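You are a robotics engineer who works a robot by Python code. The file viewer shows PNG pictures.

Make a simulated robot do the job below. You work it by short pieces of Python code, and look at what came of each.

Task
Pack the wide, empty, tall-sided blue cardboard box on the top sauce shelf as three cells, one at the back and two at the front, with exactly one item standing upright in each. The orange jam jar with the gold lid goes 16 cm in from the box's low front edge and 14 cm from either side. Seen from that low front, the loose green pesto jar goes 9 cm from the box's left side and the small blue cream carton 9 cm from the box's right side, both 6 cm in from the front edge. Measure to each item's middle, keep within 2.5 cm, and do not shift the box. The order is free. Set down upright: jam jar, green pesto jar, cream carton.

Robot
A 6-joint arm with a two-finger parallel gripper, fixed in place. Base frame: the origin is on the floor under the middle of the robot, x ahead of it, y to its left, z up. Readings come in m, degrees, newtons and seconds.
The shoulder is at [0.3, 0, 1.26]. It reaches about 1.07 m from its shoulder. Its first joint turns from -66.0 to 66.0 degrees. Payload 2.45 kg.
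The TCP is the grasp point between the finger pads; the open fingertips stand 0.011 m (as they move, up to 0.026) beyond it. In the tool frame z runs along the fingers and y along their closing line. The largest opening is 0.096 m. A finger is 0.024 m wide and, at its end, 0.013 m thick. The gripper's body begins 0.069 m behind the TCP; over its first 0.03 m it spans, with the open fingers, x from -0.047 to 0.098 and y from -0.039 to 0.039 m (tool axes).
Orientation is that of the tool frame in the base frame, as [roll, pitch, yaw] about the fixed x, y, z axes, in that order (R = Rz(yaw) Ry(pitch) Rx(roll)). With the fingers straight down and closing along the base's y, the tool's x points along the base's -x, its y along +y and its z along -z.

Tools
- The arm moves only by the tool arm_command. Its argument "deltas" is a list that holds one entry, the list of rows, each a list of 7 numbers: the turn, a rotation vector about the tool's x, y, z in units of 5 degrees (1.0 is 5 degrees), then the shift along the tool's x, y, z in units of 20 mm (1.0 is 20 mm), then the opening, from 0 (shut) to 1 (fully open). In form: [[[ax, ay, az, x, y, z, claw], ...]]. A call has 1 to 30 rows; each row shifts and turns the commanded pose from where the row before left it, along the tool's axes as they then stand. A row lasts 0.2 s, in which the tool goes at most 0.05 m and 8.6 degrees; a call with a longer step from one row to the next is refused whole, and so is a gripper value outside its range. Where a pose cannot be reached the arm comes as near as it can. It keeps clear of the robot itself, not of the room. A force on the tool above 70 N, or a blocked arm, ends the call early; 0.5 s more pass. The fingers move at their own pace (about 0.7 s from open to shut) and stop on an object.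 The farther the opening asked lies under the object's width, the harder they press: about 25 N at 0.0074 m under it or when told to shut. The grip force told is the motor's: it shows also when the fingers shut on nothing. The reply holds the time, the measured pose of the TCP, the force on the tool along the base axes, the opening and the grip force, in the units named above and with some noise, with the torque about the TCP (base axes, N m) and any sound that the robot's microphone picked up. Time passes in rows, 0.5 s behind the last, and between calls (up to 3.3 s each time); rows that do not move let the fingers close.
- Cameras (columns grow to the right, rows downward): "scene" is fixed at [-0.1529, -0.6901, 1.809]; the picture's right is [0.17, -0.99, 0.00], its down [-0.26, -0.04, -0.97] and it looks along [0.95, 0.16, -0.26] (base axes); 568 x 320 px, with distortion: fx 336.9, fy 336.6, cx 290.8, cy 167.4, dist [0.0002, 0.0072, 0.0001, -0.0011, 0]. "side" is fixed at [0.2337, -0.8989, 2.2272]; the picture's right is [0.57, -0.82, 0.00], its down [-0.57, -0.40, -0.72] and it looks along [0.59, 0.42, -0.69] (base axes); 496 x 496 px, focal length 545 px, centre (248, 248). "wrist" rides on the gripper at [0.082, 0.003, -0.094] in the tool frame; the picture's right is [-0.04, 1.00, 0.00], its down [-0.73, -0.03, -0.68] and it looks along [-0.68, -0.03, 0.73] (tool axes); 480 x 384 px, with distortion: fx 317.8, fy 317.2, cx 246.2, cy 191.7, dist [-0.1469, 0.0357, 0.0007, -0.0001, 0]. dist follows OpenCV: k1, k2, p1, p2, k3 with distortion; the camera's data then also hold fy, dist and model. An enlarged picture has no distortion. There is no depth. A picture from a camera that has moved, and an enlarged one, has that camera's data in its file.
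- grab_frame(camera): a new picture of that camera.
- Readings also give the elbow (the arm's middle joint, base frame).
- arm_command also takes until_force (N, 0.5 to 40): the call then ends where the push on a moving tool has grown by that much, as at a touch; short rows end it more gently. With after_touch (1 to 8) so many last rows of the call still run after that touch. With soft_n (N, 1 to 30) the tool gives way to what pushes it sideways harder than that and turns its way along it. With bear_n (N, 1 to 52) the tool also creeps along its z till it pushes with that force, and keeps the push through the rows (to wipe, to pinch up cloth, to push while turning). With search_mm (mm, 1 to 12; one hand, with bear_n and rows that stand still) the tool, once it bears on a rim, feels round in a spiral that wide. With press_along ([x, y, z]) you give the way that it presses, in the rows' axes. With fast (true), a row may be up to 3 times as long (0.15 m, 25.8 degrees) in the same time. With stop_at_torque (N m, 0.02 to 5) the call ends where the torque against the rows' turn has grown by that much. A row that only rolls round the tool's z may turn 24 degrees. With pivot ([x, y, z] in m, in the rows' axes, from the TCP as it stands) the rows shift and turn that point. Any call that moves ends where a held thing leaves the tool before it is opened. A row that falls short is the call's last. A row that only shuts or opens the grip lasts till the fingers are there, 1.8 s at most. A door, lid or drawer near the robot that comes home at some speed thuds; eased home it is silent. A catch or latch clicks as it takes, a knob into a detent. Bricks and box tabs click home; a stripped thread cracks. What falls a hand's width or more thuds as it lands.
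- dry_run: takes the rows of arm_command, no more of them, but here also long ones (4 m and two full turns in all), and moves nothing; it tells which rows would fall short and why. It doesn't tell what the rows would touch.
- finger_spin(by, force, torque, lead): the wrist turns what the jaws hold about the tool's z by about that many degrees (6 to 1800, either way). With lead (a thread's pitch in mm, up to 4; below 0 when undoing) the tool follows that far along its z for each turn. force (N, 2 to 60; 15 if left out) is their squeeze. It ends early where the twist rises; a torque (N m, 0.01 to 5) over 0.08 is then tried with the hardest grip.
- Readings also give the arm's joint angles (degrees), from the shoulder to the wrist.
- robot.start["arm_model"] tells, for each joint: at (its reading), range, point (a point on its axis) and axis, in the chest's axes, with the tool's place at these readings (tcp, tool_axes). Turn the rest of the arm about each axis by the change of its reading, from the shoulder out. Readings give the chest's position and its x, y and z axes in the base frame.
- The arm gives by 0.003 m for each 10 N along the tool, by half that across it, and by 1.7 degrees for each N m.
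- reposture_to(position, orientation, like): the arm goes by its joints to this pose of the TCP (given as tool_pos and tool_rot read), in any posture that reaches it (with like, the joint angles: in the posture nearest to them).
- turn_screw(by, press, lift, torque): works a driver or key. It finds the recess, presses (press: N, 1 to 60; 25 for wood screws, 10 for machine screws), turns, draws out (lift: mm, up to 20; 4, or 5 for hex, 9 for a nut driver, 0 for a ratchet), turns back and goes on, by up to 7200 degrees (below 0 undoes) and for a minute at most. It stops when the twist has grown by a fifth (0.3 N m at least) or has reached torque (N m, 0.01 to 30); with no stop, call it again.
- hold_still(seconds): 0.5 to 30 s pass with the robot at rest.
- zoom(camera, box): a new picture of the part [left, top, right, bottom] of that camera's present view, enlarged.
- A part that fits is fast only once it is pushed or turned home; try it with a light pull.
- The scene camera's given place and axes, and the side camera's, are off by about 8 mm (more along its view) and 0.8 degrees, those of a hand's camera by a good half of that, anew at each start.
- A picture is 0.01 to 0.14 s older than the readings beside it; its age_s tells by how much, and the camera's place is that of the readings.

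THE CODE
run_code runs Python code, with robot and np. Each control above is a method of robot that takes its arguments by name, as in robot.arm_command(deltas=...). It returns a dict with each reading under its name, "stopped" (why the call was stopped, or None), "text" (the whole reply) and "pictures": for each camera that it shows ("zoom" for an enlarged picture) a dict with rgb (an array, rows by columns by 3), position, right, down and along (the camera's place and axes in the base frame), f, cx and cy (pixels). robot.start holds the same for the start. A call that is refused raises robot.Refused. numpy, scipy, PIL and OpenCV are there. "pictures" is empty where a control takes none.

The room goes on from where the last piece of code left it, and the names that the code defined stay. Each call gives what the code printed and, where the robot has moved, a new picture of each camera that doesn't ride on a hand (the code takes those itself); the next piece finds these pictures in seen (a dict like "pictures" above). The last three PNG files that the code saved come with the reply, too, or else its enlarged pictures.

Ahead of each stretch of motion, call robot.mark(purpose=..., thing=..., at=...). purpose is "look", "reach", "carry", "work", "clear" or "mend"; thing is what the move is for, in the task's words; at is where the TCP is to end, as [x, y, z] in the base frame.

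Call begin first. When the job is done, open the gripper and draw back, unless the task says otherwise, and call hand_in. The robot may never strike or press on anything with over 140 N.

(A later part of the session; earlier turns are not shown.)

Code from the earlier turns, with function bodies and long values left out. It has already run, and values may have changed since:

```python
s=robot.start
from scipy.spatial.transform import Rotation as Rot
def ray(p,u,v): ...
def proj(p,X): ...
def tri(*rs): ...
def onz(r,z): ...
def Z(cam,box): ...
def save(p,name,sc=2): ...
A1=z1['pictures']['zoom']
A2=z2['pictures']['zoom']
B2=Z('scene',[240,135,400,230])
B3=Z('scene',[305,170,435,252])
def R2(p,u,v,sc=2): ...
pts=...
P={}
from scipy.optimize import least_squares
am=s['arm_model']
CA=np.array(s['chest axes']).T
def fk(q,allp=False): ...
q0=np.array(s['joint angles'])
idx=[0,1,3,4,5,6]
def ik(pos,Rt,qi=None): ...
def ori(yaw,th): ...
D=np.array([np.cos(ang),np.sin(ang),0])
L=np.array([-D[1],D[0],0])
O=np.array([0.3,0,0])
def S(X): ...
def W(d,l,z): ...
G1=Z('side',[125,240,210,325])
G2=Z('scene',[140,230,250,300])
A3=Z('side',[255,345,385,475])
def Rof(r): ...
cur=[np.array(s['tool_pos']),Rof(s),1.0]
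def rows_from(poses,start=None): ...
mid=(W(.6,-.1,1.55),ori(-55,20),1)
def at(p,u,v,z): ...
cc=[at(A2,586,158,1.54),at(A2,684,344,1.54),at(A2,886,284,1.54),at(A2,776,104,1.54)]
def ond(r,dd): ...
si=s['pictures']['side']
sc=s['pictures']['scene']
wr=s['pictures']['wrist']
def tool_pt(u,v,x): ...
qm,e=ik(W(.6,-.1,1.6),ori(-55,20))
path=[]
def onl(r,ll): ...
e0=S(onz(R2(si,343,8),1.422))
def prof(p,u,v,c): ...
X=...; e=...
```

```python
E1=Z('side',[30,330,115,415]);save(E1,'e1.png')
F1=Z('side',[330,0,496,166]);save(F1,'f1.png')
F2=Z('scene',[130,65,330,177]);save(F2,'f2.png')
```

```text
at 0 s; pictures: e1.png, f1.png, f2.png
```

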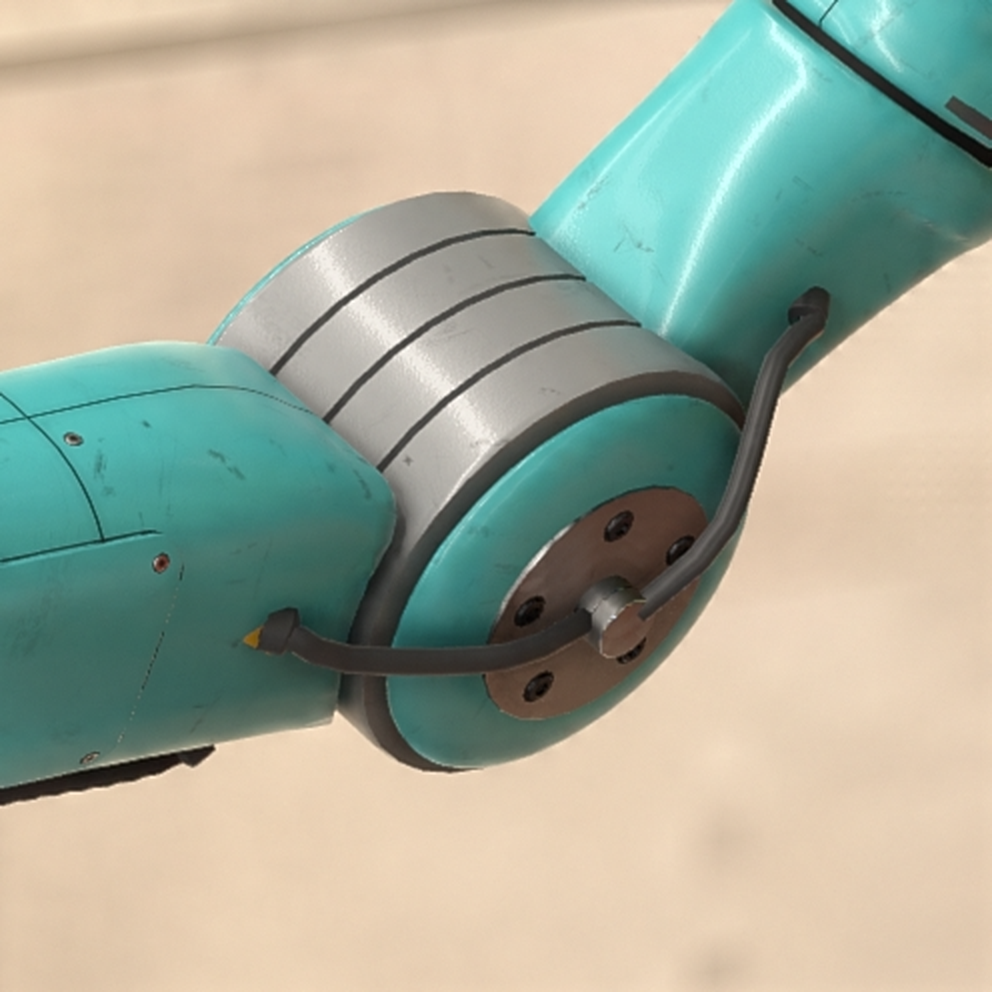

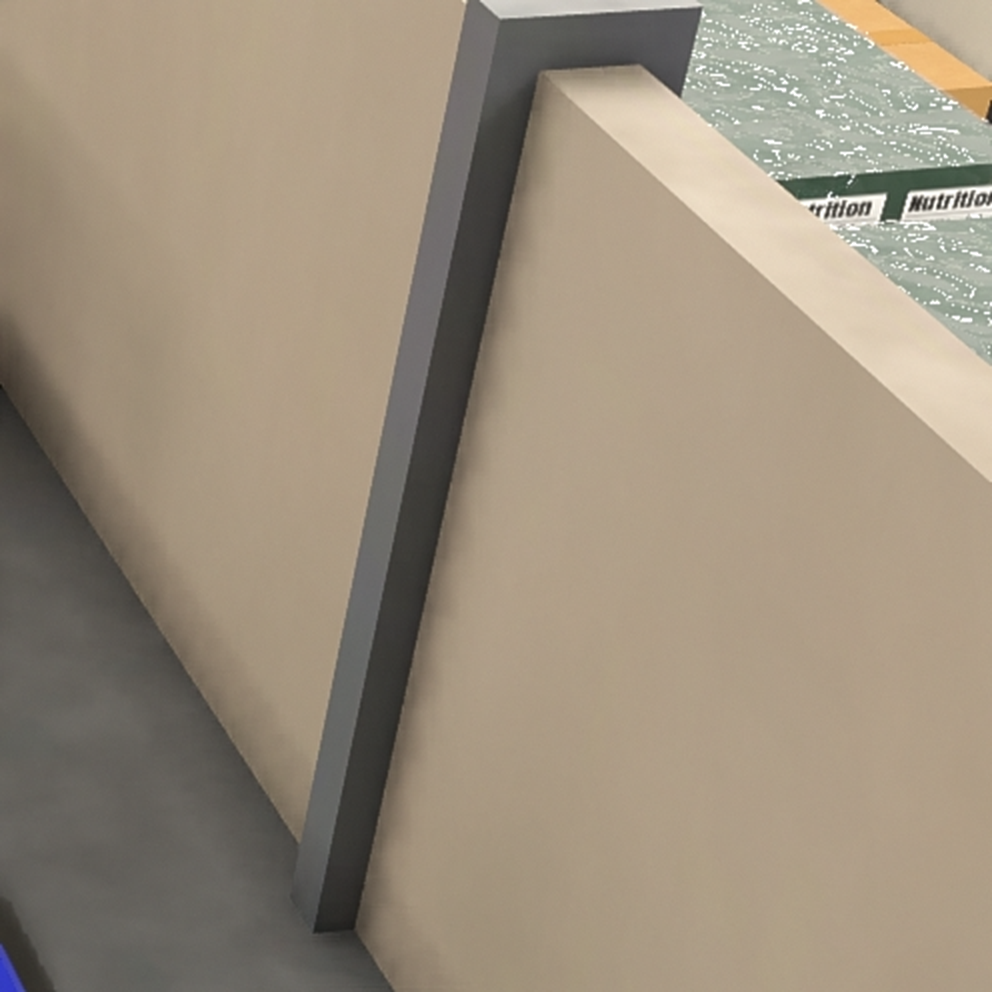

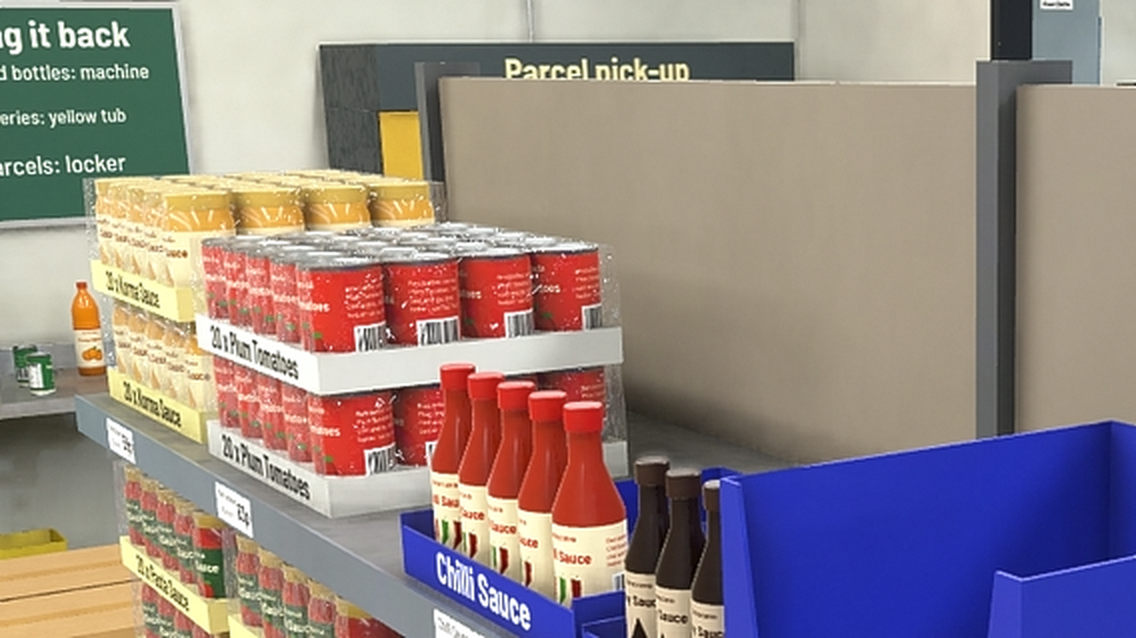

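```python
def corr(p,c):
    q=dict(p);M=np.stack([p['right'],p['down'],p['along']],1);M=Rot.from_matrix(M).as_matrix()
    q['position']=np.array(p['position'])+M@c[:3];M2=M@Rot.from_rotvec(c[3:]).as_matrix()
    q['right'],q['down'],q['along']=M2.T;return q
PAR={};OBS=[]
def par(n,v,sig=1.0): v=np.atleast_1d(np.array(v,float));PAR[n]=(v,np.ones_like(v)*sig)
for c in ['side','scene']: par(c,np.zeros(6),np.r_[.006,.006,.012,[np.radians(.6)]*3])
par('wrist',np.zeros(6),np.r_[.003,.003,.006,[np.radians(.35)]*3])
par('ang',np.radians(-45.2));par('box',[.689,.977,-.157,.114,1.586]);par('zs',1.422)
def Wv(V,d,l,z):
    a=V['ang'][0];return O+d*np.array([np.cos(a),np.sin(a),0])+l*np.array([-np.sin(a),np.cos(a),0])+[0,0,z]
def ob(name,fn,*lst):
    for cam,p,u,v,*sg in lst: OBS.append((name,fn,cam,p,(u+.5)/2-.5,(v+.5)/2-.5,sg[0] if sg else 1.0))
def bx(i,j,top): return lambda V:Wv(V,V['box'][i],V['box'][j],V['box'][4] if top else V['zs'][0])
def free(n,v): par(n,v);return lambda V:Wv(V,*V[n])
FN={}
FN['FLtop']=bx(0,3,1);FN['BLtop']=bx(1,3,1);FN['BRtop']=bx(1,2,1);FN['FRtop']=bx(0,2,1);FN['FRbot']=bx(0,2,0);FN['FLbot']=bx(0,3,0);FN['BRbot']=bx(1,2,0)
for k,(a,b) in pts.items():
    if k not in FN: FN[k]=free(k,S(P[k]))
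    ob(k,FN[k],('side',)+a,('scene',)+b)
ob('FLbot',FN['FLbot'],('scene',B2,155,420));ob('BRbot',FN['BRbot'],('side',A1,815,727))
par('post',[1.1,.35,1.8,1.17])
ob('postT',lambda V:Wv(V,*V['post'][:3]),('side',F1,499,18),('scene',F2,995,62))
ob('postT2',lambda V:Wv(V,V['post'][3],*V['post'][1:3]),('side',F1,702,7),('scene',F2,1073,61))
ob('postB',lambda V:Wv(V,*V['post'][:2],V['zs'][0]),('side',F1,314,933))
par('pan',[1.12,1.78,0.,1.6])
ob('pan',lambda V:Wv(V,V['pan'][0],V['post'][1],V['pan'][1]),('side',F1,540,71),('scene',F2,1017,86))
ob('pan2',lambda V:Wv(V,V['pan'][0],V['pan'][2],V['pan'][1]),('side',F1,990,481))
ob('pan3',lambda V:Wv(V,V['pan'][0],V['pan'][3],V['pan'][1]),('scene',F2,438,78))
par('end',[.67,1.6,1.1,.74,.3])
ob('end0',lambda V:Wv(V,*V['end'][:2],V['zs'][0]),('side',si,343,7),('scene',F2,75,396))
for i,uv in enumerate([(355,160),(367,295)]):
    ob('end%d'%(i+1),lambda V,i=i:Wv(V,*V['end'][:2],V['end'][2+i]),('side',si,*uv))
T0=(np.array(s['tool_pos']),Rof(s));jp=fk(q0,True)[2];ax6=CA@np.array(am['axis'][5])
par('hub',[.05,.222],[.01,.002]);par('ehub',.07,.02);par('kn',[.016,.0535,-.041],.002);par('led',[.039,-.1],[.002,.02])
ob('hub',lambda V:T0[0]-T0[1][:,2]*V['hub'][1]+ax6*V['hub'][0],('side',G1,610,347,3),('scene',G2,617,179,2))
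ob('ehub',lambda V:np.array(s['elbow'])*.5+.5*jp[3]+ax6*V['ehub'][0],('side',E1,624,628,6))
ob('kn',lambda V:T0[0]+T0[1]@(V['kn']*[1,-1,1]),('side',G1,683,872,3),('scene',G2,668,541,2),('wrist',wr,124,477))
ob('knR',lambda V:T0[0]+T0[1]@(V['kn']),('wrist',wr,888,453))
ob('led',lambda V:T0[0]+T0[1]@np.array([0,-V['led'][0],V['led'][1]]),('side',G1,624,650,3),('scene',G2,620,409,2))
def BA(show=True):
    names=list(PAR);x0=np.concatenate([PAR[n][0] for n in names]);sg=np.concatenate([PAR[n][1] for n in names])
    def un(x):
        V={};i=0
        for n in names: k=len(PAR[n][0]);V[n]=x[i:i+k];i+=k
        return V
    def f(x):
        V=un(x);cache={};r=[]
        for n,fn,c,p,u,v,w in OBS:
            if id(p) not in cache: cache[id(p)]=corr(p,V[c]+(V[p['own']] if 'own' in p else 0))
            r.append((proj(cache[id(p)],fn(V))[0]-[u,v])/w)
        return np.r_[np.concatenate(r),(x-x0)/sg]
    r=least_squares(f,x0,loss='soft_l1',f_scale=2,x_scale=0.01);V=un(r.x);sd=un(np.sqrt(np.diag(np.linalg.inv(r.jac.T@r.jac))))
    if show:
        for n in names: print(n,V[n],'+-',sd[n])
        for i,o in enumerate(OBS):
            if np.abs(r.fun[2*i:2*i+2]).max()>1.5: print('res',o[0],o[2],r.fun[2*i:2*i+2])
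    return V
V=BA();print(np.degrees(V['ang']))
```

```text
side [ 0.0026  0.002  -0.002   0.0073  0.0015 -0.0021] +- [0.0039 0.0035 0.0069 0.002  0.0027 0.0032]
scene [-0.0008  0.0045 -0.0077 -0.0063  0.0013  0.0084] +- [0.0044 0.003  0.0063 0.0014 0.0036 0.0022]
wrist [-0.0023  0.0017 -0.0028 -0.0005 -0.0007  0.0032] +- [0.0008 0.0015 0.0036 0.006  0.0059 0.0033]
ang [-0.7858] +- [0.0045]
box [ 0.6985  0.9972 -0.1445  0.1346  1.5706] +- [0.0022 0.0032 0.0038 0.0042 0.0031]
zs [1.4011] +- [0.003]
FRtab [ 0.6981 -0.1256  1.5709] +- [0.0023 0.004  0.0033]
jamtop [ 0.7515 -0.2284  1.5071] +- [0.0025 0.004  0.0032]
cap [ 0.864  -0.2556  1.5365] +- [0.0029 0.0041 0.0033]
cFL [ 0.835  -0.2322  1.5221] +- [0.0028 0.0041 0.0032]
cBR [ 0.8924 -0.2801  1.5233] +- [0.003  0.0042 0.0033]
pesto [ 0.7512 -0.3145  1.5097] +- [0.0024 0.004  0.0032]
bottle1 [ 0.7338 -0.3943  1.573 ] +- [0.0025 0.0042 0.0033]
post [1.1646 0.4753 1.7996 1.2444] +- [0.0039 0.005  0.0037 0.0043]
pan [1.1852 1.7798 0.1383 1.7259] +- [0.004  0.0037 0.0041 0.016 ]
end [0.6811 1.729  1.0548 0.6858 0.3   ] +- [0.0046 0.0153 0.0078 0.0101 1.    ]
hub [0.0444 0.2223] +- [0.0027 0.0017]
ehub [0.0618] +- [0.0041]
kn [ 0.0142  0.0568 -0.0403] +- [0.0016 0.002  0.0017]
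led [ 0.0346 -0.1003] +- [0.0024 0.0025]
[-45.0205]
at 0 s; pictures: none, as the robot has not moved
```

```python
ang=V['ang'][0];D=np.array([np.cos(ang),np.sin(ang),0]);L=np.array([-D[1],D[0],0])
def grid(x,y,z,st=.006):
    g=[np.linspace(a,b,max(2,int(abs(b-a)/st)+1)) for a,b in (x,y,z)];return np.stack(np.meshgrid(*g),-1).reshape(-1,3)
def cyl(a,b,r,st=.012,n=16):
    a=np.array(a,float);b=np.array(b,float);u=(b-a)/np.linalg.norm(b-a);v=np.cross(u,[.3,.5,.81]);v/=np.linalg.norm(v);w=np.cross(u,v)
    t=np.linspace(0,1,max(2,int(np.linalg.norm(b-a)/st)+1));an=np.linspace(0,2*np.pi,n,endpoint=False)
    return (a+t[:,None,None]*(b-a)+r*(np.cos(an)[:,None]*v+np.sin(an)[:,None]*w)[None]).reshape(-1,3)
def tipz(w): return 0.026-0.015*(w/.096)**2
def hand(w):
    t=tipz(w);H={}
    for n,sg in (('fL',1),('fR',-1)):
        f=[grid((-.012,.012),(w/2,w/2+.013),(t-.045,t)),cyl([-.016,w/2+.007,t-.051],[.016,w/2+.007,t-.051],.0075,n=8)]
        for k in np.linspace(0,1,6): f.append(grid((-.012,.012),(-.007,.007),(0,.001))+(1-k)*np.array([0,w/2+.007,t-.051])+k*np.array([0,.024,-.072]))
        H[n]=np.concatenate(f)*[1,sg,1]
    H['body']=grid((-.047,.035),(-.039,.039),(-.125,-.069),.012)
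    H['flange']=cyl([0,0,-.125],[0,0,-.2],.038)
    H['cam']=np.concatenate([grid((.068,.104),(-.02,.024),(-.122,-.082),.009),cyl([.085,0,-.115],[.03,0,-.14],.016)])
    return H
def sdbox(X,lo,hi):
    lo=np.array(lo);hi=np.array(hi);q=np.abs(X-(lo+hi)/2)-(hi-lo)/2
    return np.linalg.norm(np.maximum(q,0),axis=1)+np.minimum(q.max(1),0)
def sdcyl(X,c,segs):
    r=np.hypot(X[:,0]-c[0],X[:,1]-c[1]);o=[]
    for R_,z0,z1 in segs:
        q=np.stack([r-R_,np.abs(X[:,2]-(z0+z1)/2)-(z1-z0)/2],1);o.append(np.linalg.norm(np.maximum(q,0),axis=1)+np.minimum(q.max(1),0))
    return np.min(o,0)
IT={'jam':V['jamtop'][:2].copy(),'pesto':V['pesto'][:2].copy(),'carton':np.r_[V['cap'][:2],8.]}
def scene_sd(X):
    zs=V['zs'][0];d0,d1,l0,l1,zt=V['box'];o={}
    o['shelf']=sdbox(X,[.678,-2,0],[1.3,2,zs]);o['back']=sdbox(X,[1.16,-2,0],[1.3,2,1.8])
    o['boxR']=np.min([sdbox(X,[d0,l0,zs],[d1,l0+.004,zt])]+[sdbox(X,[d0,l0,zs],[d0+.004,l0+.022+.005*i,zt-.028*i]) for i in range(5)],0)
    o['boxL']=np.min([sdbox(X,[d0,l1-.004,zs],[d1,l1,zt])]+[sdbox(X,[d0,l1-.022-.005*i,zs],[d0+.004,l1,zt-.028*i]) for i in range(5)],0)
    o['boxB']=sdbox(X,[d1-.004,l0,zs],[d1,l1,zt]);o['lip']=sdbox(X,[d0,l0,zs],[d0+.004,l1,zs+.04])
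    o['soy']=sdbox(X,[.695,l1+.005,zs],[.78,.6,1.6]);o['tray']=sdbox(X,[.698,-.9,zs],[1.0,V['bottle1'][1]+.038,zs+.051])
    b=V['bottle1'];o['bottle']=np.min([sdcyl(X,(b[0],b[1]-.06*i),[(.0258,zs,zs+.104),(.0235,zs,zs+.11),(.021,zs,zs+.117),(.018,zs,zs+.125),(.014,zs,b[2])]) for i in range(3)],0)
    o['jam']=sdcyl(X,IT['jam'],[(.0365,zs,zs+.075),(.034,zs,zs+.082),(.03,zs,zs+.106)])
    o['pesto']=sdcyl(X,IT['pesto'],[(.0322,zs,zs+.091),(.0297,zs,zs+.109)])
    c=IT['carton'];Y=(X-[c[0],c[1],0])@Rot.from_euler('z',c[2],degrees=True).as_matrix()
    o['carton']=np.minimum(sdbox(Y,[-.027,-.027,zs],[.027,.027,zs+.122]),sdcyl(X,c,[(.015,zs,zs+.136)]))
    return o
def clear(p,Rm,w,skip=(),held=None,n=3,qi=None):
    q,e=ik(p,Rm,qi);J=fk(q,True)[2];H={k:p+v@Rm.T for k,v in hand(w).items()}
    a=np.cross(J[5]-J[4],Rm[:,2]);a/=np.linalg.norm(a)
    H['wrist']=np.concatenate([cyl(J[5]-.038*a,J[5]+.038*a,.037),cyl(J[5]-.05*a,J[5]+.05*a,.01)]);H['fore']=cyl(J[4],J[5],.04);H['elbow']=cyl(J[3],J[4],.06)
    if held is not None: H['held']=p+held@Rm.T
    out=[]
    for k,X in H.items():
        for o,dd in scene_sd(S(X)).items():
            if o in skip or (k,o) in skip: continue
            out.append((round(float(dd.min())*1000,1),k,o))
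    return np.round(q[idx],1),round(e,4),sorted(out)[:n]
for yaw in [-58,-62,-66]:
    for th in [25,32,40]:
        Rm=ori(yaw,th);p=W(*IT['jam'],1.502)-.004*Rm[:,2];print('jam',yaw,th,clear(p,Rm,.074,skip=['jam']))
for yaw in [-85,-92,-100]:
    for th in [30,40]:
        Rm=ori(yaw,th);p=W(*IT['pesto'],1.485)-.002*Rm[:,2];print('pesto',yaw,th,clear(p,Rm,.078,skip=['jam','pesto']))
for yaw in [-54,-56,-58]:
    for th in [25,32]:
        Rm=ori(yaw,th);p=W(*IT['carton'][:2],1.505)+.008*Rm[:,2];print('carton',yaw,th,clear(p,Rm,.085,skip=['jam','pesto','carton']))
```

```text
jam -58 25 (array([  63.4,   80.3,   85.5,    4.9, -100.8,   -1.3]), np.float64(0.0), [(3.1, 'fR', 'pesto'), (24.8, 'fL', 'boxR'), (30.8, 'body', 'boxR')])
jam -58 32 (array([  63.2,   84. ,   80. ,    4.6, -106. ,   -1.5]), np.float64(0.0), [(3.5, 'fR', 'pesto'), (24.9, 'fL', 'boxR'), (30.8, 'body', 'boxR')])
jam -58 40 (array([  63.1,   88.3,   72.6,    4.2, -111. ,   -1.8]), np.float64(0.0), [(3.3, 'fR', 'pesto'), (25.3, 'fL', 'boxR'), (30.9, 'body', 'boxR')])
jam -62 25 (array([  62. ,   80.2,   85.6,   -0. , -100.9,    0. ]), np.float64(0.0), [(3.7, 'fR', 'pesto'), (22.7, 'fL', 'boxR'), (25.7, 'body', 'boxR')])
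jam -62 32 (array([  62. ,   83.9,   80.1,   -0. , -106. ,    0. ]), np.float64(0.0), [(3.6, 'fR', 'pesto'), (22.9, 'fL', 'boxR'), (25.8, 'body', 'boxR')])
jam -62 40 (array([  62. ,   88.3,   72.7,   -0. , -111. ,    0. ]), np.float64(0.0), [(3.5, 'fR', 'pesto'), (23.3, 'fL', 'boxR'), (25.8, 'body', 'boxR')])
jam -66 25 (array([  60.6,   80.3,   85.5,   -5. , -100.8,    1.4]), np.float64(0.0), [(3.7, 'fR', 'pesto'), (20.4, 'body', 'boxR'), (20.9, 'fL', 'boxR')])
jam -66 32 (array([  60.7,   84. ,   80. ,   -4.7, -106. ,    1.5]), np.float64(0.0), [(3.5, 'fR', 'pesto'), (20.4, 'body', 'boxR'), (21.1, 'fL', 'boxR')])
jam -66 40 (array([  60.8,   88.3,   72.6,   -4.2, -111. ,    1.8]), np.float64(0.0), [(3.4, 'fR', 'pesto'), (20.4, 'body', 'boxR'), (21.7, 'fL', 'boxR')])
pesto -85 30 (array([ 62.6,  83. ,  74.9, -19.6, -99.4,   8.3]), np.float64(0.0), [(2.5, 'fR', 'bottle'), (15.5, 'fR', 'tray'), (36.5, 'cam', 'shelf')])
pesto -85 40 (array([  63.3,   88.7,   65.7,  -17.1, -105.8,    9.6]), np.float64(0.0), [(2.3, 'fR', 'bottle'), (14.7, 'fR', 'tray'), (41.9, 'fL', 'carton')])
pesto -92 30 (array([ 60.7,  83.8,  72.5, -27.1, -99.2,  12.3]), np.float64(0.0), [(6.3, 'fR', 'bottle'), (15.6, 'fR', 'tray'), (35.9, 'cam', 'shelf')])
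pesto -92 40 (array([  61.7,   89.5,   63.2,  -23.7, -105.6,   13.9]), np.float64(0.0), [(6.0, 'fR', 'bottle'), (15.2, 'fR', 'tray'), (39.7, 'fL', 'carton')])
pesto -100 30 (array([ 58.8,  85. ,  68.5, -35.3, -99.1,  17.3]), np.float64(0.0), [(12.2, 'fR', 'bottle'), (16.9, 'fR', 'tray'), (17.5, 'flange', 'boxR')])
pesto -100 40 (array([  60. ,   90.8,   59.4,  -30.7, -105.4,   19.4]), np.float64(0.0), [(11.9, 'fR', 'bottle'), (17.4, 'fR', 'tray'), (29.9, 'wrist', 'boxR')])
carton -54 25 (array([ 63.6,  89.9,  54.1,   8.8, -79.4,  -5.7]), np.float64(0.0), [(39.5, 'wrist', 'boxR'), (40.9, 'cam', 'shelf'), (46.1, 'fore', 'boxR')])
carton -54 32 (array([ 63.4,  95.1,  45.4,   8. , -82.9,  -6. ]), np.float64(0.0), [(45.0, 'wrist', 'boxR'), (45.4, 'fore', 'boxR'), (50.1, 'fL', 'boxR')])
carton -56 25 (array([ 63. ,  89.8,  54.4,   6.5, -79.4,  -4.2]), np.float64(0.0), [(33.3, 'wrist', 'boxR'), (39.8, 'fore', 'boxR'), (40.9, 'cam', 'shelf')])
carton -56 32 (array([ 62.9,  94.9,  45.7,   5.9, -82.9,  -4.4]), np.float64(0.0), [(39.5, 'wrist', 'boxR'), (40.0, 'fore', 'boxR'), (49.3, 'fL', 'boxR')])
carton -58 25 (array([ 62.5,  89.7,  54.6,   4.1, -79.4,  -2.7]), np.float64(0.0), [(27.3, 'wrist', 'boxR'), (33.6, 'fore', 'boxR'), (36.4, 'flange', 'boxR')])
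carton -58 32 (array([ 62.4,  94.8,  46. ,   3.8, -82.9,  -2.8]), np.float64(0.0), [(34.1, 'wrist', 'boxR'), (34.6, 'fore', 'boxR'), (44.7, 'flange', 'boxR')])
at 0 s; pictures: none, as the robot has not moved
```

```python
Rg=ori(-62,30);pg=W(*IT['jam'],1.502)-.004*Rg[:,2]
Rp=ori(-62,27);pp=pg-.068*Rg[:,2]
print(S(pp),clear(pp,Rp,.07))
q1=ik(pp,Rp)[0]
c1=np.array([10,62,0,105,0,-110,-3.]);c2=np.array([47,83,0,124,0,-111,0.])
def ease(t): return t*t*(3-2*t)
def timing(dense,vmax=.04,wmax=7,acc=.012,vend=0.0,v0=0.0,vlim=None):
    # dense: list of (p,R); returns fractional indices, one per row
    ds=np.array([max(np.linalg.norm(b[0]-a[0]),np.degrees(Rot.from_matrix(a[1].T@b[1]).magnitude())/wmax*vmax,1e-7) for a,b in zip(dense[:-1],dense[1:])])
    v=np.full(len(dense),vmax) if vlim is None else np.minimum(vmax,vlim);v[0]=v0;v[-1]=vend
    for i in range(len(ds)): v[i+1]=min(v[i+1],np.sqrt(v[i]**2+2*acc*ds[i]))
    for i in range(len(ds))[::-1]: v[i]=min(v[i],np.sqrt(v[i+1]**2+2*acc*ds[i]))
    t=np.r_[0,np.cumsum(2*ds/(v[:-1]+v[1:]))];n=int(np.ceil(t[-1]))
    return np.interp(np.linspace(0,t[-1],n+1)[1:],t,np.linspace(0,1,len(dense)))
qf=lambda t:(1-t)**3*q0+3*t*(1-t)**2*c1+3*t*t*(1-t)*c2+t**3*q1
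off=cur[0]-fk(q0)[0]
ts=timing([fk(qf(t)) for t in np.linspace(0,1,201)],vmax=.046,acc=.013);print(len(ts))
path=[]
for t in ts:
    p,Rm=fk(qf(t));p=p+off*(1-t);g=1 if t<.6 else .071/.096;path.append((p,Rm,g));print(S(p),clear(p,Rm,g*.096,n=2,qi=qf(t)))
print(robot.dry_run(deltas=[rows_from(path)])['text'])
```

```text
[ 0.6919 -0.2102  1.538 ] (array([  62. ,   83.5,   90.9,   -0. , -111.4,    0. ]), np.float64(0.0), [(16.7, 'fL', 'boxR'), (34.6, 'fL', 'jam'), (34.6, 'fR', 'jam')])
28
[0.556  0.4677 0.8898] (array([   5. ,   46. ,   69.3,    0. , -114.4,   -4.9]), np.float64(0.0), [(62.0, 'body', 'shelf'), (67.1, 'fR', 'shelf')])
[0.563  0.4698 0.9073] (array([   5.3,   46.6,   70.8,    0. , -114.2,   -4.9]), np.float64(0.0), [(57.1, 'body', 'shelf'), (61.4, 'fR', 'shelf')])
[0.5745 0.4717 0.9369] (array([   5.7,   47.7,   73.1,    0. , -113.9,   -4.7]), np.float64(0.0), [(49.2, 'body', 'shelf'), (51.5, 'fR', 'shelf')])
[0.5896 0.471  0.9778] (array([   6.5,   49.2,   76.2,    0. , -113.6,   -4.5]), np.float64(0.0), [(36.5, 'fR', 'shelf'), (39.3, 'body', 'shelf')])
[0.6044 0.4664 1.0207] (array([   7.5,   50.8,   79.4,    0. , -113.2,   -4.3]), np.float64(0.0), [(21.9, 'fR', 'shelf'), (30.1, 'body', 'shelf')])
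[0.6182 0.4578 1.0634] (array([   8.6,   52.4,   82.4,    0. , -112.9,   -4.1]), np.float64(0.0), [(8.6, 'fR', 'shelf'), (22.2, 'body', 'shelf')])
[0.6308 0.4456 1.1056] (array([   9.9,   54. ,   85.3,    0. , -112.6,   -3.9]), np.float64(0.0), [(-3.2, 'fR', 'shelf'), (15.8, 'body', 'shelf')])
[0.6421 0.4298 1.1469] (array([  11.3,   55.6,   88.1,    0. , -112.3,   -3.7]), np.float64(0.0), [(-13.5, 'fR', 'shelf'), (10.8, 'body', 'shelf')])
[0.6519 0.4108 1.1873] (array([  12.9,   57.3,   90.7,    0. , -112.1,   -3.5]), np.float64(0.0), [(-22.2, 'fR', 'shelf'), (7.4, 'body', 'shelf')])
[0.6603 0.3888 1.2264] (array([  14.6,   59. ,   93.2,    0. , -111.9,   -3.3]), np.float64(0.0), [(-29.1, 'fR', 'shelf'), (5.6, 'body', 'shelf')])
[0.6671 0.3641 1.2642] (array([  16.5,   60.6,   95.6,    0. , -111.7,   -3. ]), np.float64(0.0), [(-34.2, 'fR', 'shelf'), (5.4, 'body', 'shelf')])
[0.6723 0.337  1.3006] (array([  18.5,   62.3,   97.8,    0. , -111.5,   -2.8]), np.float64(0.0), [(-37.5, 'fR', 'shelf'), (6.9, 'body', 'shelf')])
[0.6758 0.3076 1.3354] (array([  20.6,   64. ,   99.9,    0. , -111.3,   -2.6]), np.float64(0.0), [(-38.9, 'fR', 'shelf'), (8.8, 'fL', 'shelf')])
[0.6778 0.2762 1.3685] (array([  22.9,   65.8,  101.8,    0. , -111.2,   -2.4]), np.float64(0.0), [(-32.5, 'fR', 'shelf'), (4.8, 'fL', 'shelf')])
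[0.6781 0.243  1.3999] (array([  25.4,   67.5,  103.5,    0. , -111.1,   -2.1]), np.float64(0.0), [(-15.5, 'fR', 'shelf'), (-8.9, 'fR', 'soy')])
[0.677  0.2083 1.4296] (array([  28. ,   69.3,  105. ,    0. , -111. ,   -1.9]), np.float64(0.0), [(-15.2, 'fR', 'soy'), (14.3, 'fR', 'shelf')])
[0.6746 0.1721 1.4574] (array([  30.8,   71. ,  106.3,   -0. , -111. ,   -1.6]), np.float64(0.0), [(-1.8, 'fR', 'boxL'), (3.9, 'fR', 'lip')])
[0.6712 0.1346 1.4832] (array([  33.8,   72.8,  107.3,   -0. , -110.9,   -1.4]), np.float64(0.0), [(9.1, 'fR', 'boxL'), (19.4, 'fL', 'soy')])
[0.667  0.0957 1.5068] (array([  36.9,   74.6,  107.9,   -0. , -110.9,   -1.2]), np.float64(0.0), [(13.7, 'fL', 'soy'), (16.2, 'fL', 'boxL')])
[0.6626 0.0554 1.5279] (array([  40.3,   76.3,  108. ,   -0. , -110.9,   -0.9]), np.float64(0.0), [(19.7, 'fL', 'boxL'), (37.6, 'fL', 'soy')])
[0.6589 0.0136 1.546 ] (array([  43.9,   78. ,  107.6,   -0. , -110.9,   -0.7]), np.float64(0.0), [(50.2, 'fL', 'boxL'), (78.7, 'fL', 'soy')])
[ 0.657  -0.0298  1.5601] (array([  47.7,   79.7,  106.4,   -0. , -111. ,   -0.5]), np.float64(0.0), [(48.2, 'fR', 'boxR'), (93.0, 'fL', 'boxL')])
[ 0.6582 -0.0746  1.5687] (array([  51.5,   81.1,  104.3,   -0. , -111.1,   -0.3]), np.float64(0.0), [(25.6, 'fR', 'boxR'), (80.4, 'fL', 'boxR')])
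[ 0.6639 -0.1197  1.5695] (array([  55.3,   82.3,  101. ,   -0. , -111.2,   -0.1]), np.float64(0.0), [(25.3, 'fR', 'boxR'), (35.3, 'fL', 'boxR')])
[ 0.6738 -0.1612  1.5615] (array([  58.5,   83.1,   97.1,   -0. , -111.3,   -0. ]), np.float64(0.0), [(-1.9, 'fL', 'boxR'), (57.5, 'fR', 'boxR')])
[ 0.6834 -0.1894  1.5502] (array([  60.6,   83.4,   93.7,   -0. , -111.3,   -0. ]), np.float64(0.0), [(-0.8, 'fL', 'boxR'), (44.4, 'fR', 'jam')])
[ 0.6896 -0.205   1.5414] (array([  61.6,   83.5,   91.6,   -0. , -111.3,    0. ]), np.float64(0.0), [(12.0, 'fL', 'boxR'), (36.8, 'fR', 'jam')])
[ 0.6919 -0.2102  1.538 ] (array([  62. ,   83.5,   90.9,   -0. , -111.4,    0. ]), np.float64(0.0), [(16.2, 'fL', 'boxR'), (35.1, 'fL', 'jam')])
every row is in reach
at 0 s; pictures: scene, side
```

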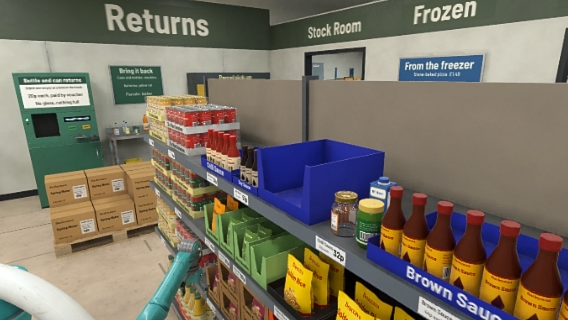

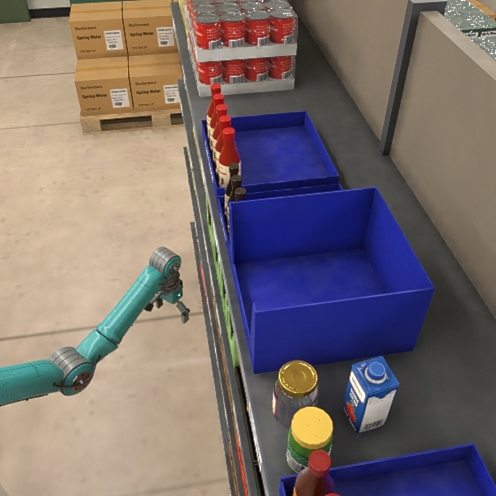

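```python
Rp=ori(-62,23);pp=W(.675,-.212,1.535)
q1=ik(pp,Rp)[0]
c1=np.array([3,50,0,112,0,-111,-3.]);c2=np.array([55,80,0,135,0,-111,0.])
ts=timing([fk(qf(t)) for t in np.linspace(0,1,201)],vmax=.046,acc=.013);print(len(ts))
path=[]
for t in ts:
    p,Rm=fk(qf(t));p=p+off*(1-t);g=.071/.096;path.append((p,Rm,g));print(S(p),clear(p,Rm,g*.096,n=2,qi=qf(t)))
print(robot.dry_run(deltas=[rows_from(path)])['text'])
```

```text
28
[0.5548 0.4683 0.8896] (array([   4.9,   45.8,   69.6,    0. , -114.4,   -4.9]), np.float64(0.0), [(63.4, 'body', 'shelf'), (73.6, 'wrist', 'shelf')])
[0.5587 0.4719 0.9073] (array([   4.9,   46.1,   71.8,    0. , -114.2,   -4.8]), np.float64(0.0), [(61.9, 'body', 'shelf'), (74.4, 'fR', 'shelf')])
[0.5658 0.4752 0.9371] (array([   5.1,   46.5,   75.3,    0. , -114. ,   -4.7]), np.float64(0.0), [(59.0, 'body', 'shelf'), (67.9, 'fR', 'shelf')])
[0.5764 0.4746 0.9782] (array([   5.7,   47.4,   79.8,    0. , -113.6,   -4.4]), np.float64(0.0), [(54.2, 'body', 'shelf'), (56.5, 'fR', 'shelf')])
[0.5881 0.4682 1.021 ] (array([   6.6,   48.3,   84.1,    0. , -113.3,   -4.2]), np.float64(0.0), [(44.3, 'fR', 'shelf'), (48.7, 'body', 'shelf')])
[0.5998 0.4568 1.0628] (array([   7.8,   49.5,   88. ,    0. , -113. ,   -4. ]), np.float64(0.0), [(32.4, 'fR', 'shelf'), (43.4, 'body', 'shelf')])
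[0.6111 0.4411 1.1033] (array([   9.3,   50.7,   91.6,    0. , -112.7,   -3.7]), np.float64(0.0), [(21.3, 'fR', 'shelf'), (38.7, 'body', 'shelf')])
[0.6215 0.4217 1.1424] (array([  11. ,   51.9,   94.9,    0. , -112.5,   -3.5]), np.float64(0.0), [(11.2, 'fR', 'shelf'), (34.8, 'body', 'shelf')])
[0.631  0.3991 1.1801] (array([  12.8,   53.3,   97.9,    0. , -112.3,   -3.3]), np.float64(0.0), [(2.4, 'fR', 'shelf'), (32.0, 'body', 'shelf')])
[0.6391 0.3738 1.2162] (array([  14.8,   54.7,  100.7,    0. , -112.1,   -3.1]), np.float64(0.0), [(-4.9, 'fR', 'shelf'), (30.6, 'body', 'shelf')])
[0.6459 0.3461 1.2509] (array([  16.9,   56.1,  103.3,    0.1, -111.9,   -2.8]), np.float64(0.0), [(-10.6, 'fR', 'shelf'), (30.6, 'body', 'shelf')])
[0.6512 0.3164 1.2841] (array([  19.2,   57.6,  105.7,    0.1, -111.7,   -2.6]), np.float64(0.0), [(-14.6, 'fR', 'shelf'), (24.2, 'fL', 'shelf')])
[0.6549 0.2849 1.3159] (array([  21.6,   59.1,  107.8,    0.1, -111.6,   -2.4]), np.float64(0.0), [(-16.7, 'fR', 'shelf'), (18.5, 'fL', 'shelf')])
[0.6569 0.252  1.3463] (array([  24.1,   60.7,  109.8,    0.1, -111.5,   -2.2]), np.float64(0.0), [(-17.0, 'fR', 'shelf'), (14.6, 'fL', 'shelf')])
[0.6573 0.2178 1.3754] (array([  26.8,   62.4,  111.5,    0.1, -111.4,   -2. ]), np.float64(0.0), [(-15.4, 'fR', 'shelf'), (12.2, 'fL', 'shelf')])
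[0.6561 0.1825 1.4031] (array([  29.6,   64. ,  113. ,    0.1, -111.2,   -1.8]), np.float64(0.0), [(-5.0, 'fR', 'shelf'), (5.0, 'fR', 'soy')])
[0.6534 0.1463 1.4296] (array([  32.5,   65.8,  114.3,    0.1, -111.1,   -1.6]), np.float64(0.0), [(12.2, 'fR', 'shelf'), (13.6, 'fR', 'boxL')])
[0.6494 0.1093 1.4547] (array([  35.6,   67.6,  115.3,    0.1, -111.1,   -1.4]), np.float64(0.0), [(25.7, 'fR', 'lip'), (27.0, 'fR', 'boxL')])
[0.6442 0.0716 1.4785] (array([  38.8,   69.4,  115.9,    0.1, -111. ,   -1.2]), np.float64(0.0), [(38.2, 'fL', 'boxL'), (40.2, 'fL', 'soy')])
[0.6384 0.033  1.5008] (array([  42.2,   71.3,  116.2,    0.2, -110.9,   -1. ]), np.float64(0.0), [(47.1, 'fL', 'boxL'), (61.9, 'fR', 'lip')])
[ 0.6326 -0.0064  1.5214] (array([  45.8,   73.2,  115.9,    0.2, -110.8,   -0.8]), np.float64(0.0), [(75.2, 'fR', 'boxR'), (77.1, 'fL', 'boxL')])
[ 0.6279 -0.0471  1.5398] (array([  49.5,   75.2,  114.8,    0.3, -110.8,   -0.6]), np.float64(0.0), [(58.5, 'fR', 'boxR'), (98.0, 'fL', 'lip')])
[ 0.6263 -0.0895  1.5545] (array([  53.3,   77.1,  112.8,    0.3, -110.7,   -0.4]), np.float64(0.0), [(57.5, 'fR', 'boxR'), (79.1, 'fL', 'boxR')])
[ 0.6312 -0.1332  1.5625] (array([  57.1,   78.9,  109.2,    0.4, -110.6,   -0.2]), np.float64(0.0), [(45.2, 'fL', 'boxR'), (61.4, 'fR', 'boxR')])
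[ 0.6452 -0.1727  1.559 ] (array([  60.2,   80.1,  104.3,    0.5, -110.6,   -0.1]), np.float64(0.0), [(21.3, 'fL', 'boxR'), (80.0, 'fR', 'boxR')])
[ 0.6607 -0.1968  1.5481] (array([  61.8,   80.6,  100.1,    0.6, -110.5,   -0. ]), np.float64(0.0), [(12.2, 'fL', 'boxR'), (63.3, 'fR', 'jam')])
[ 0.6713 -0.2084  1.5387] (array([  62.5,   80.8,   97.5,    0.7, -110.5,   -0. ]), np.float64(0.0), [(20.6, 'fL', 'boxR'), (49.2, 'fL', 'jam')])
[ 0.675 -0.212  1.535] (array([  62.7,   80.8,   96.6,    0.7, -110.5,   -0. ]), np.float64(0.0), [(22.9, 'fL', 'boxR'), (43.0, 'fL', 'jam')])
every row is in reach
at 0 s; pictures: scene, side
```

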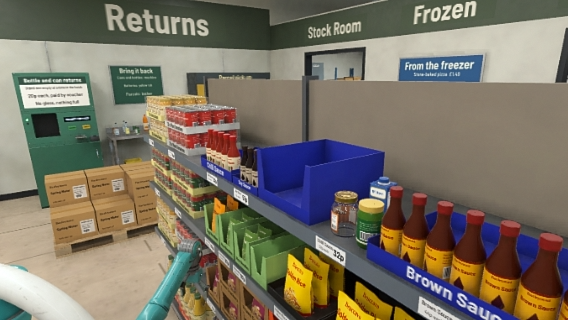

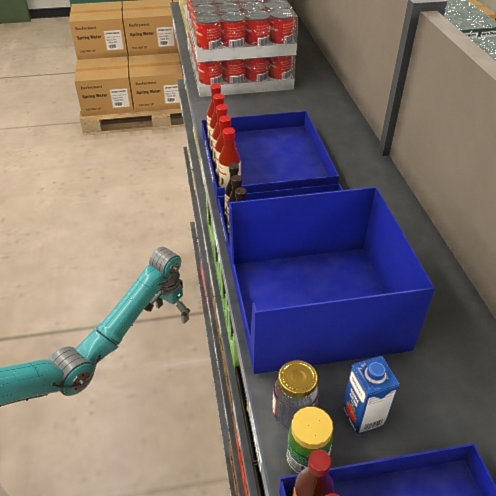

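```python
Rp=ori(-63,22);pp=W(.668,-.212,1.535)
q1=ik(pp,Rp)[0]
c1=np.array([3,44,0,140,0,-113,-3.]);c2=np.array([58,76,0,146,0,-112,0.])
ts=timing([fk(qf(t)) for t in np.linspace(0,1,201)],vmax=.044,acc=.011);print(len(ts))
path=[]
for t in ts:
    p,Rm=fk(qf(t));p=p+off*(1-t);g=.071/.096;path.append((p,Rm,g));print(S(p),clear(p,Rm,g*.096,n=2,qi=qf(t)))
print(robot.dry_run(deltas=[rows_from(path)])['text'])
```

```text
29
[0.5544 0.4679 0.8895] (array([   5. ,   45.7,   69.8,    0. , -114.5,   -4.9]), np.float64(0.0), [(63.8, 'body', 'shelf'), (74.0, 'wrist', 'shelf')])
[0.5567 0.4702 0.9048] (array([   4.9,   45.7,   72.2,    0. , -114.4,   -4.9]), np.float64(0.0), [(63.8, 'body', 'shelf'), (76.3, 'fR', 'shelf')])
[0.5604 0.4725 0.9315] (array([   5. ,   45.6,   76.2,    0. , -114.3,   -4.8]), np.float64(0.0), [(64.0, 'body', 'shelf'), (73.2, 'fR', 'shelf')])
[0.5655 0.472  0.9691] (array([   5.3,   45.7,   81.6,    0. , -114.2,   -4.6]), np.float64(0.0), [(64.7, 'body', 'shelf'), (67.2, 'fR', 'shelf')])
[0.5709 0.4664 1.012 ] (array([   5.9,   46. ,   87.4,    0. , -114. ,   -4.4]), np.float64(0.0), [(61.1, 'fR', 'shelf'), (66.0, 'body', 'shelf')])
[0.5759 0.456  1.0542] (array([   6.7,   46.4,   92.8,    0. , -113.9,   -4.2]), np.float64(0.0), [(55.7, 'fR', 'shelf'), (67.9, 'body', 'shelf')])
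[0.5805 0.4413 1.095 ] (array([   7.9,   47. ,   97.7,    0. , -113.7,   -4. ]), np.float64(0.0), [(51.0, 'fR', 'shelf'), (70.4, 'body', 'shelf')])
[0.5845 0.4228 1.1344] (array([   9.2,   47.8,  102.3,    0. , -113.6,   -3.8]), np.float64(0.0), [(47.2, 'fR', 'shelf'), (73.6, 'body', 'shelf')])
[0.5878 0.401  1.1722] (array([  10.8,   48.6,  106.6,    0. , -113.5,   -3.6]), np.float64(0.0), [(44.3, 'fR', 'shelf'), (77.4, 'body', 'shelf')])
[0.5905 0.3764 1.2081] (array([  12.6,   49.7,  110.4,    0. , -113.3,   -3.3]), np.float64(0.0), [(42.4, 'fR', 'shelf'), (82.1, 'body', 'shelf')])
[0.5924 0.3493 1.2424] (array([  14.6,   50.8,  114. ,    0. , -113.2,   -3.1]), np.float64(0.0), [(41.6, 'fR', 'shelf'), (86.5, 'fL', 'shelf')])
[0.5934 0.3201 1.2749] (array([  16.8,   52. ,  117.2,    0. , -113. ,   -2.9]), np.float64(0.0), [(41.8, 'fR', 'shelf'), (83.6, 'fL', 'shelf')])
[0.5936 0.2891 1.3058] (array([  19.2,   53.4,  120.1,    0. , -112.9,   -2.7]), np.float64(0.0), [(43.2, 'fR', 'shelf'), (81.6, 'fL', 'shelf')])
[0.593  0.2567 1.3351] (array([  21.7,   54.9,  122.6,    0. , -112.8,   -2.5]), np.float64(0.0), [(45.7, 'fR', 'shelf'), (80.4, 'fL', 'shelf')])
[0.5916 0.223  1.3629] (array([  24.5,   56.5,  124.8,   -0. , -112.6,   -2.2]), np.float64(0.0), [(49.3, 'fR', 'shelf'), (73.5, 'fR', 'soy')])
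[0.5894 0.1883 1.3894] (array([  27.4,   58.2,  126.6,   -0. , -112.5,   -2. ]), np.float64(0.0), [(53.9, 'fR', 'shelf'), (71.1, 'fR', 'soy')])
[0.5867 0.1528 1.4146] (array([  30.5,   60.1,  127.9,   -0.1, -112.4,   -1.8]), np.float64(0.0), [(62.9, 'fR', 'shelf'), (79.8, 'fR', 'boxL')])
[0.5836 0.1165 1.4388] (array([  33.8,   62. ,  128.8,   -0.1, -112.2,   -1.6]), np.float64(0.0), [(73.8, 'fR', 'shelf'), (86.1, 'fR', 'lip')])
[0.5806 0.0795 1.4619] (array([  37.3,   64.1,  129.2,   -0.1, -112.1,   -1.3]), np.float64(0.0), [(88.9, 'fR', 'shelf'), (95.7, 'fR', 'lip')])
[0.578  0.0419 1.4841] (array([  40.9,   66.3,  128.9,   -0.1, -111.9,   -1.1]), np.float64(0.0), [(105.1, 'fR', 'lip'), (105.3, 'fL', 'boxL')])
[0.5766 0.0036 1.5052] (array([  44.7,   68.6,  127.9,   -0.2, -111.8,   -0.9]), np.float64(0.0), [(114.8, 'fL', 'boxL'), (116.6, 'fL', 'lip')])
[ 0.5775 -0.0354  1.5248] (array([  48.5,   71. ,  126. ,   -0.2, -111.6,   -0.7]), np.float64(0.0), [(110.3, 'fR', 'boxR'), (122.9, 'fL', 'lip')])
[ 0.5821 -0.0753  1.542 ] (array([  52.4,   73.4,  122.9,   -0.2, -111.4,   -0.4]), np.float64(0.0), [(102.8, 'fR', 'boxR'), (119.0, 'fL', 'boxR')])
[ 0.5926 -0.1156  1.5548] (array([  56. ,   75.7,  118.5,   -0.3, -111.2,   -0.3]), np.float64(0.0), [(88.7, 'fL', 'boxR'), (94.5, 'fR', 'boxR')])
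[ 0.6111 -0.1546  1.5597] (array([  59.2,   77.7,  112.5,   -0.3, -111. ,   -0.1]), np.float64(0.0), [(57.0, 'fL', 'boxR'), (91.6, 'fR', 'boxR')])
[ 0.6337 -0.1843  1.5547] (array([  61.2,   79.1,  106.5,   -0.4, -110.8,   -0. ]), np.float64(0.0), [(31.4, 'fL', 'boxR'), (90.2, 'fR', 'jam')])
[ 0.6524 -0.2013  1.5454] (array([  62.1,   79.8,  102. ,   -0.4, -110.7,    0. ]), np.float64(0.0), [(20.4, 'fL', 'boxR'), (68.5, 'fL', 'jam')])
[ 0.664  -0.2095  1.5379] (array([  62.5,   80.1,   99.3,   -0.4, -110.6,    0. ]), np.float64(0.0), [(23.9, 'fL', 'boxR'), (52.7, 'fL', 'jam')])
[ 0.668 -0.212  1.535] (array([  62.5,   80.2,   98.4,   -0.5, -110.6,    0. ]), np.float64(0.0), [(25.1, 'fL', 'boxR'), (47.3, 'fL', 'jam')])
every row is in reach
at 0 s; pictures: scene, side
```

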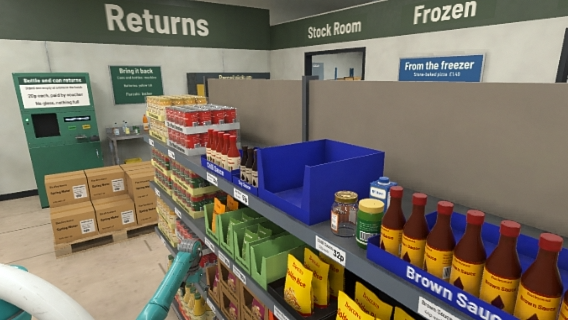

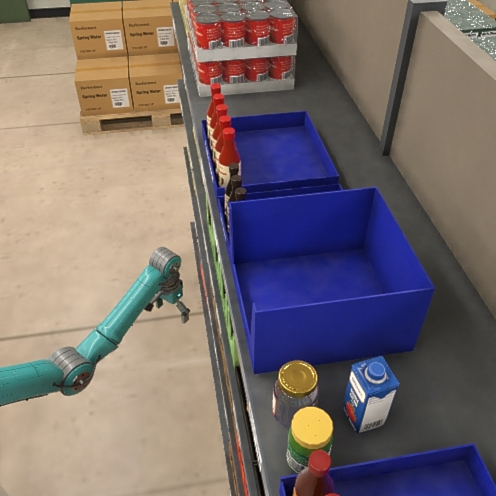

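```python
def go(path,**kw):
    global last
    r=robot.arm_command(deltas=[rows_from(path)],**kw);last=r
    if r['stopped'] is None: cur[:]=[path[-1][0].copy(),path[-1][1].copy(),path[-1][2]]
    else: cur[:]=[np.array(r['tool_pos']),Rof(r),path[-1][2]]
    print(r['text']);print('stopped',r['stopped'],'S',S(np.array(r['tool_pos'])),'err',np.array(r['tool_pos'])-path[-1][0],np.degrees(Rot.from_matrix(path[-1][1].T@Rof(r)).as_rotvec()))
    return r
robot.mark(purpose='reach',thing='orange jam jar with the gold lid',at=[float(x) for x in pp])
r1=go(path)
w1=robot.grab_frame(camera='wrist')['pictures']['wrist'];save(w1,'w1.png')
H1=Z('side',[150,290,356,496]);save(H1,'h1.png')
H2=Z('scene',[220,150,400,251]);save(H2,'h2.png')
```

```text
clock: 6.9
tool_pos: [0.617, -0.6214, 1.5351]
tool_rot: [179.7, 68.1, 116.8]
force: [0.6, 0.3, 0.6]
moment: [0.03, 0.01, -0.05]
grip_width: 0.0708
gripper_force: 0.1
joint angles: [63.0, 80.4, 0.0, 99.1, 0.1, -111.4, 0.1]
elbow: [0.502, -0.3981, 1.2271]
joints allow a turn about the tool's z of: [170.0, -170.0]
chest position: [0.3031, -0.0022, 1.2589]
chest axes: [[1.0, 0.0, -0.0017], [0.0, 1.0, 0.0009], [0.0017, -0.0009, 1.0]]
stopped None S [ 0.6636 -0.215   1.5351] err [-0.0052  0.001   0.0001] [-0.1145 -0.1002  0.0745]
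at 7 s; pictures: scene, side, w1.png, h1.png, h2.png
```

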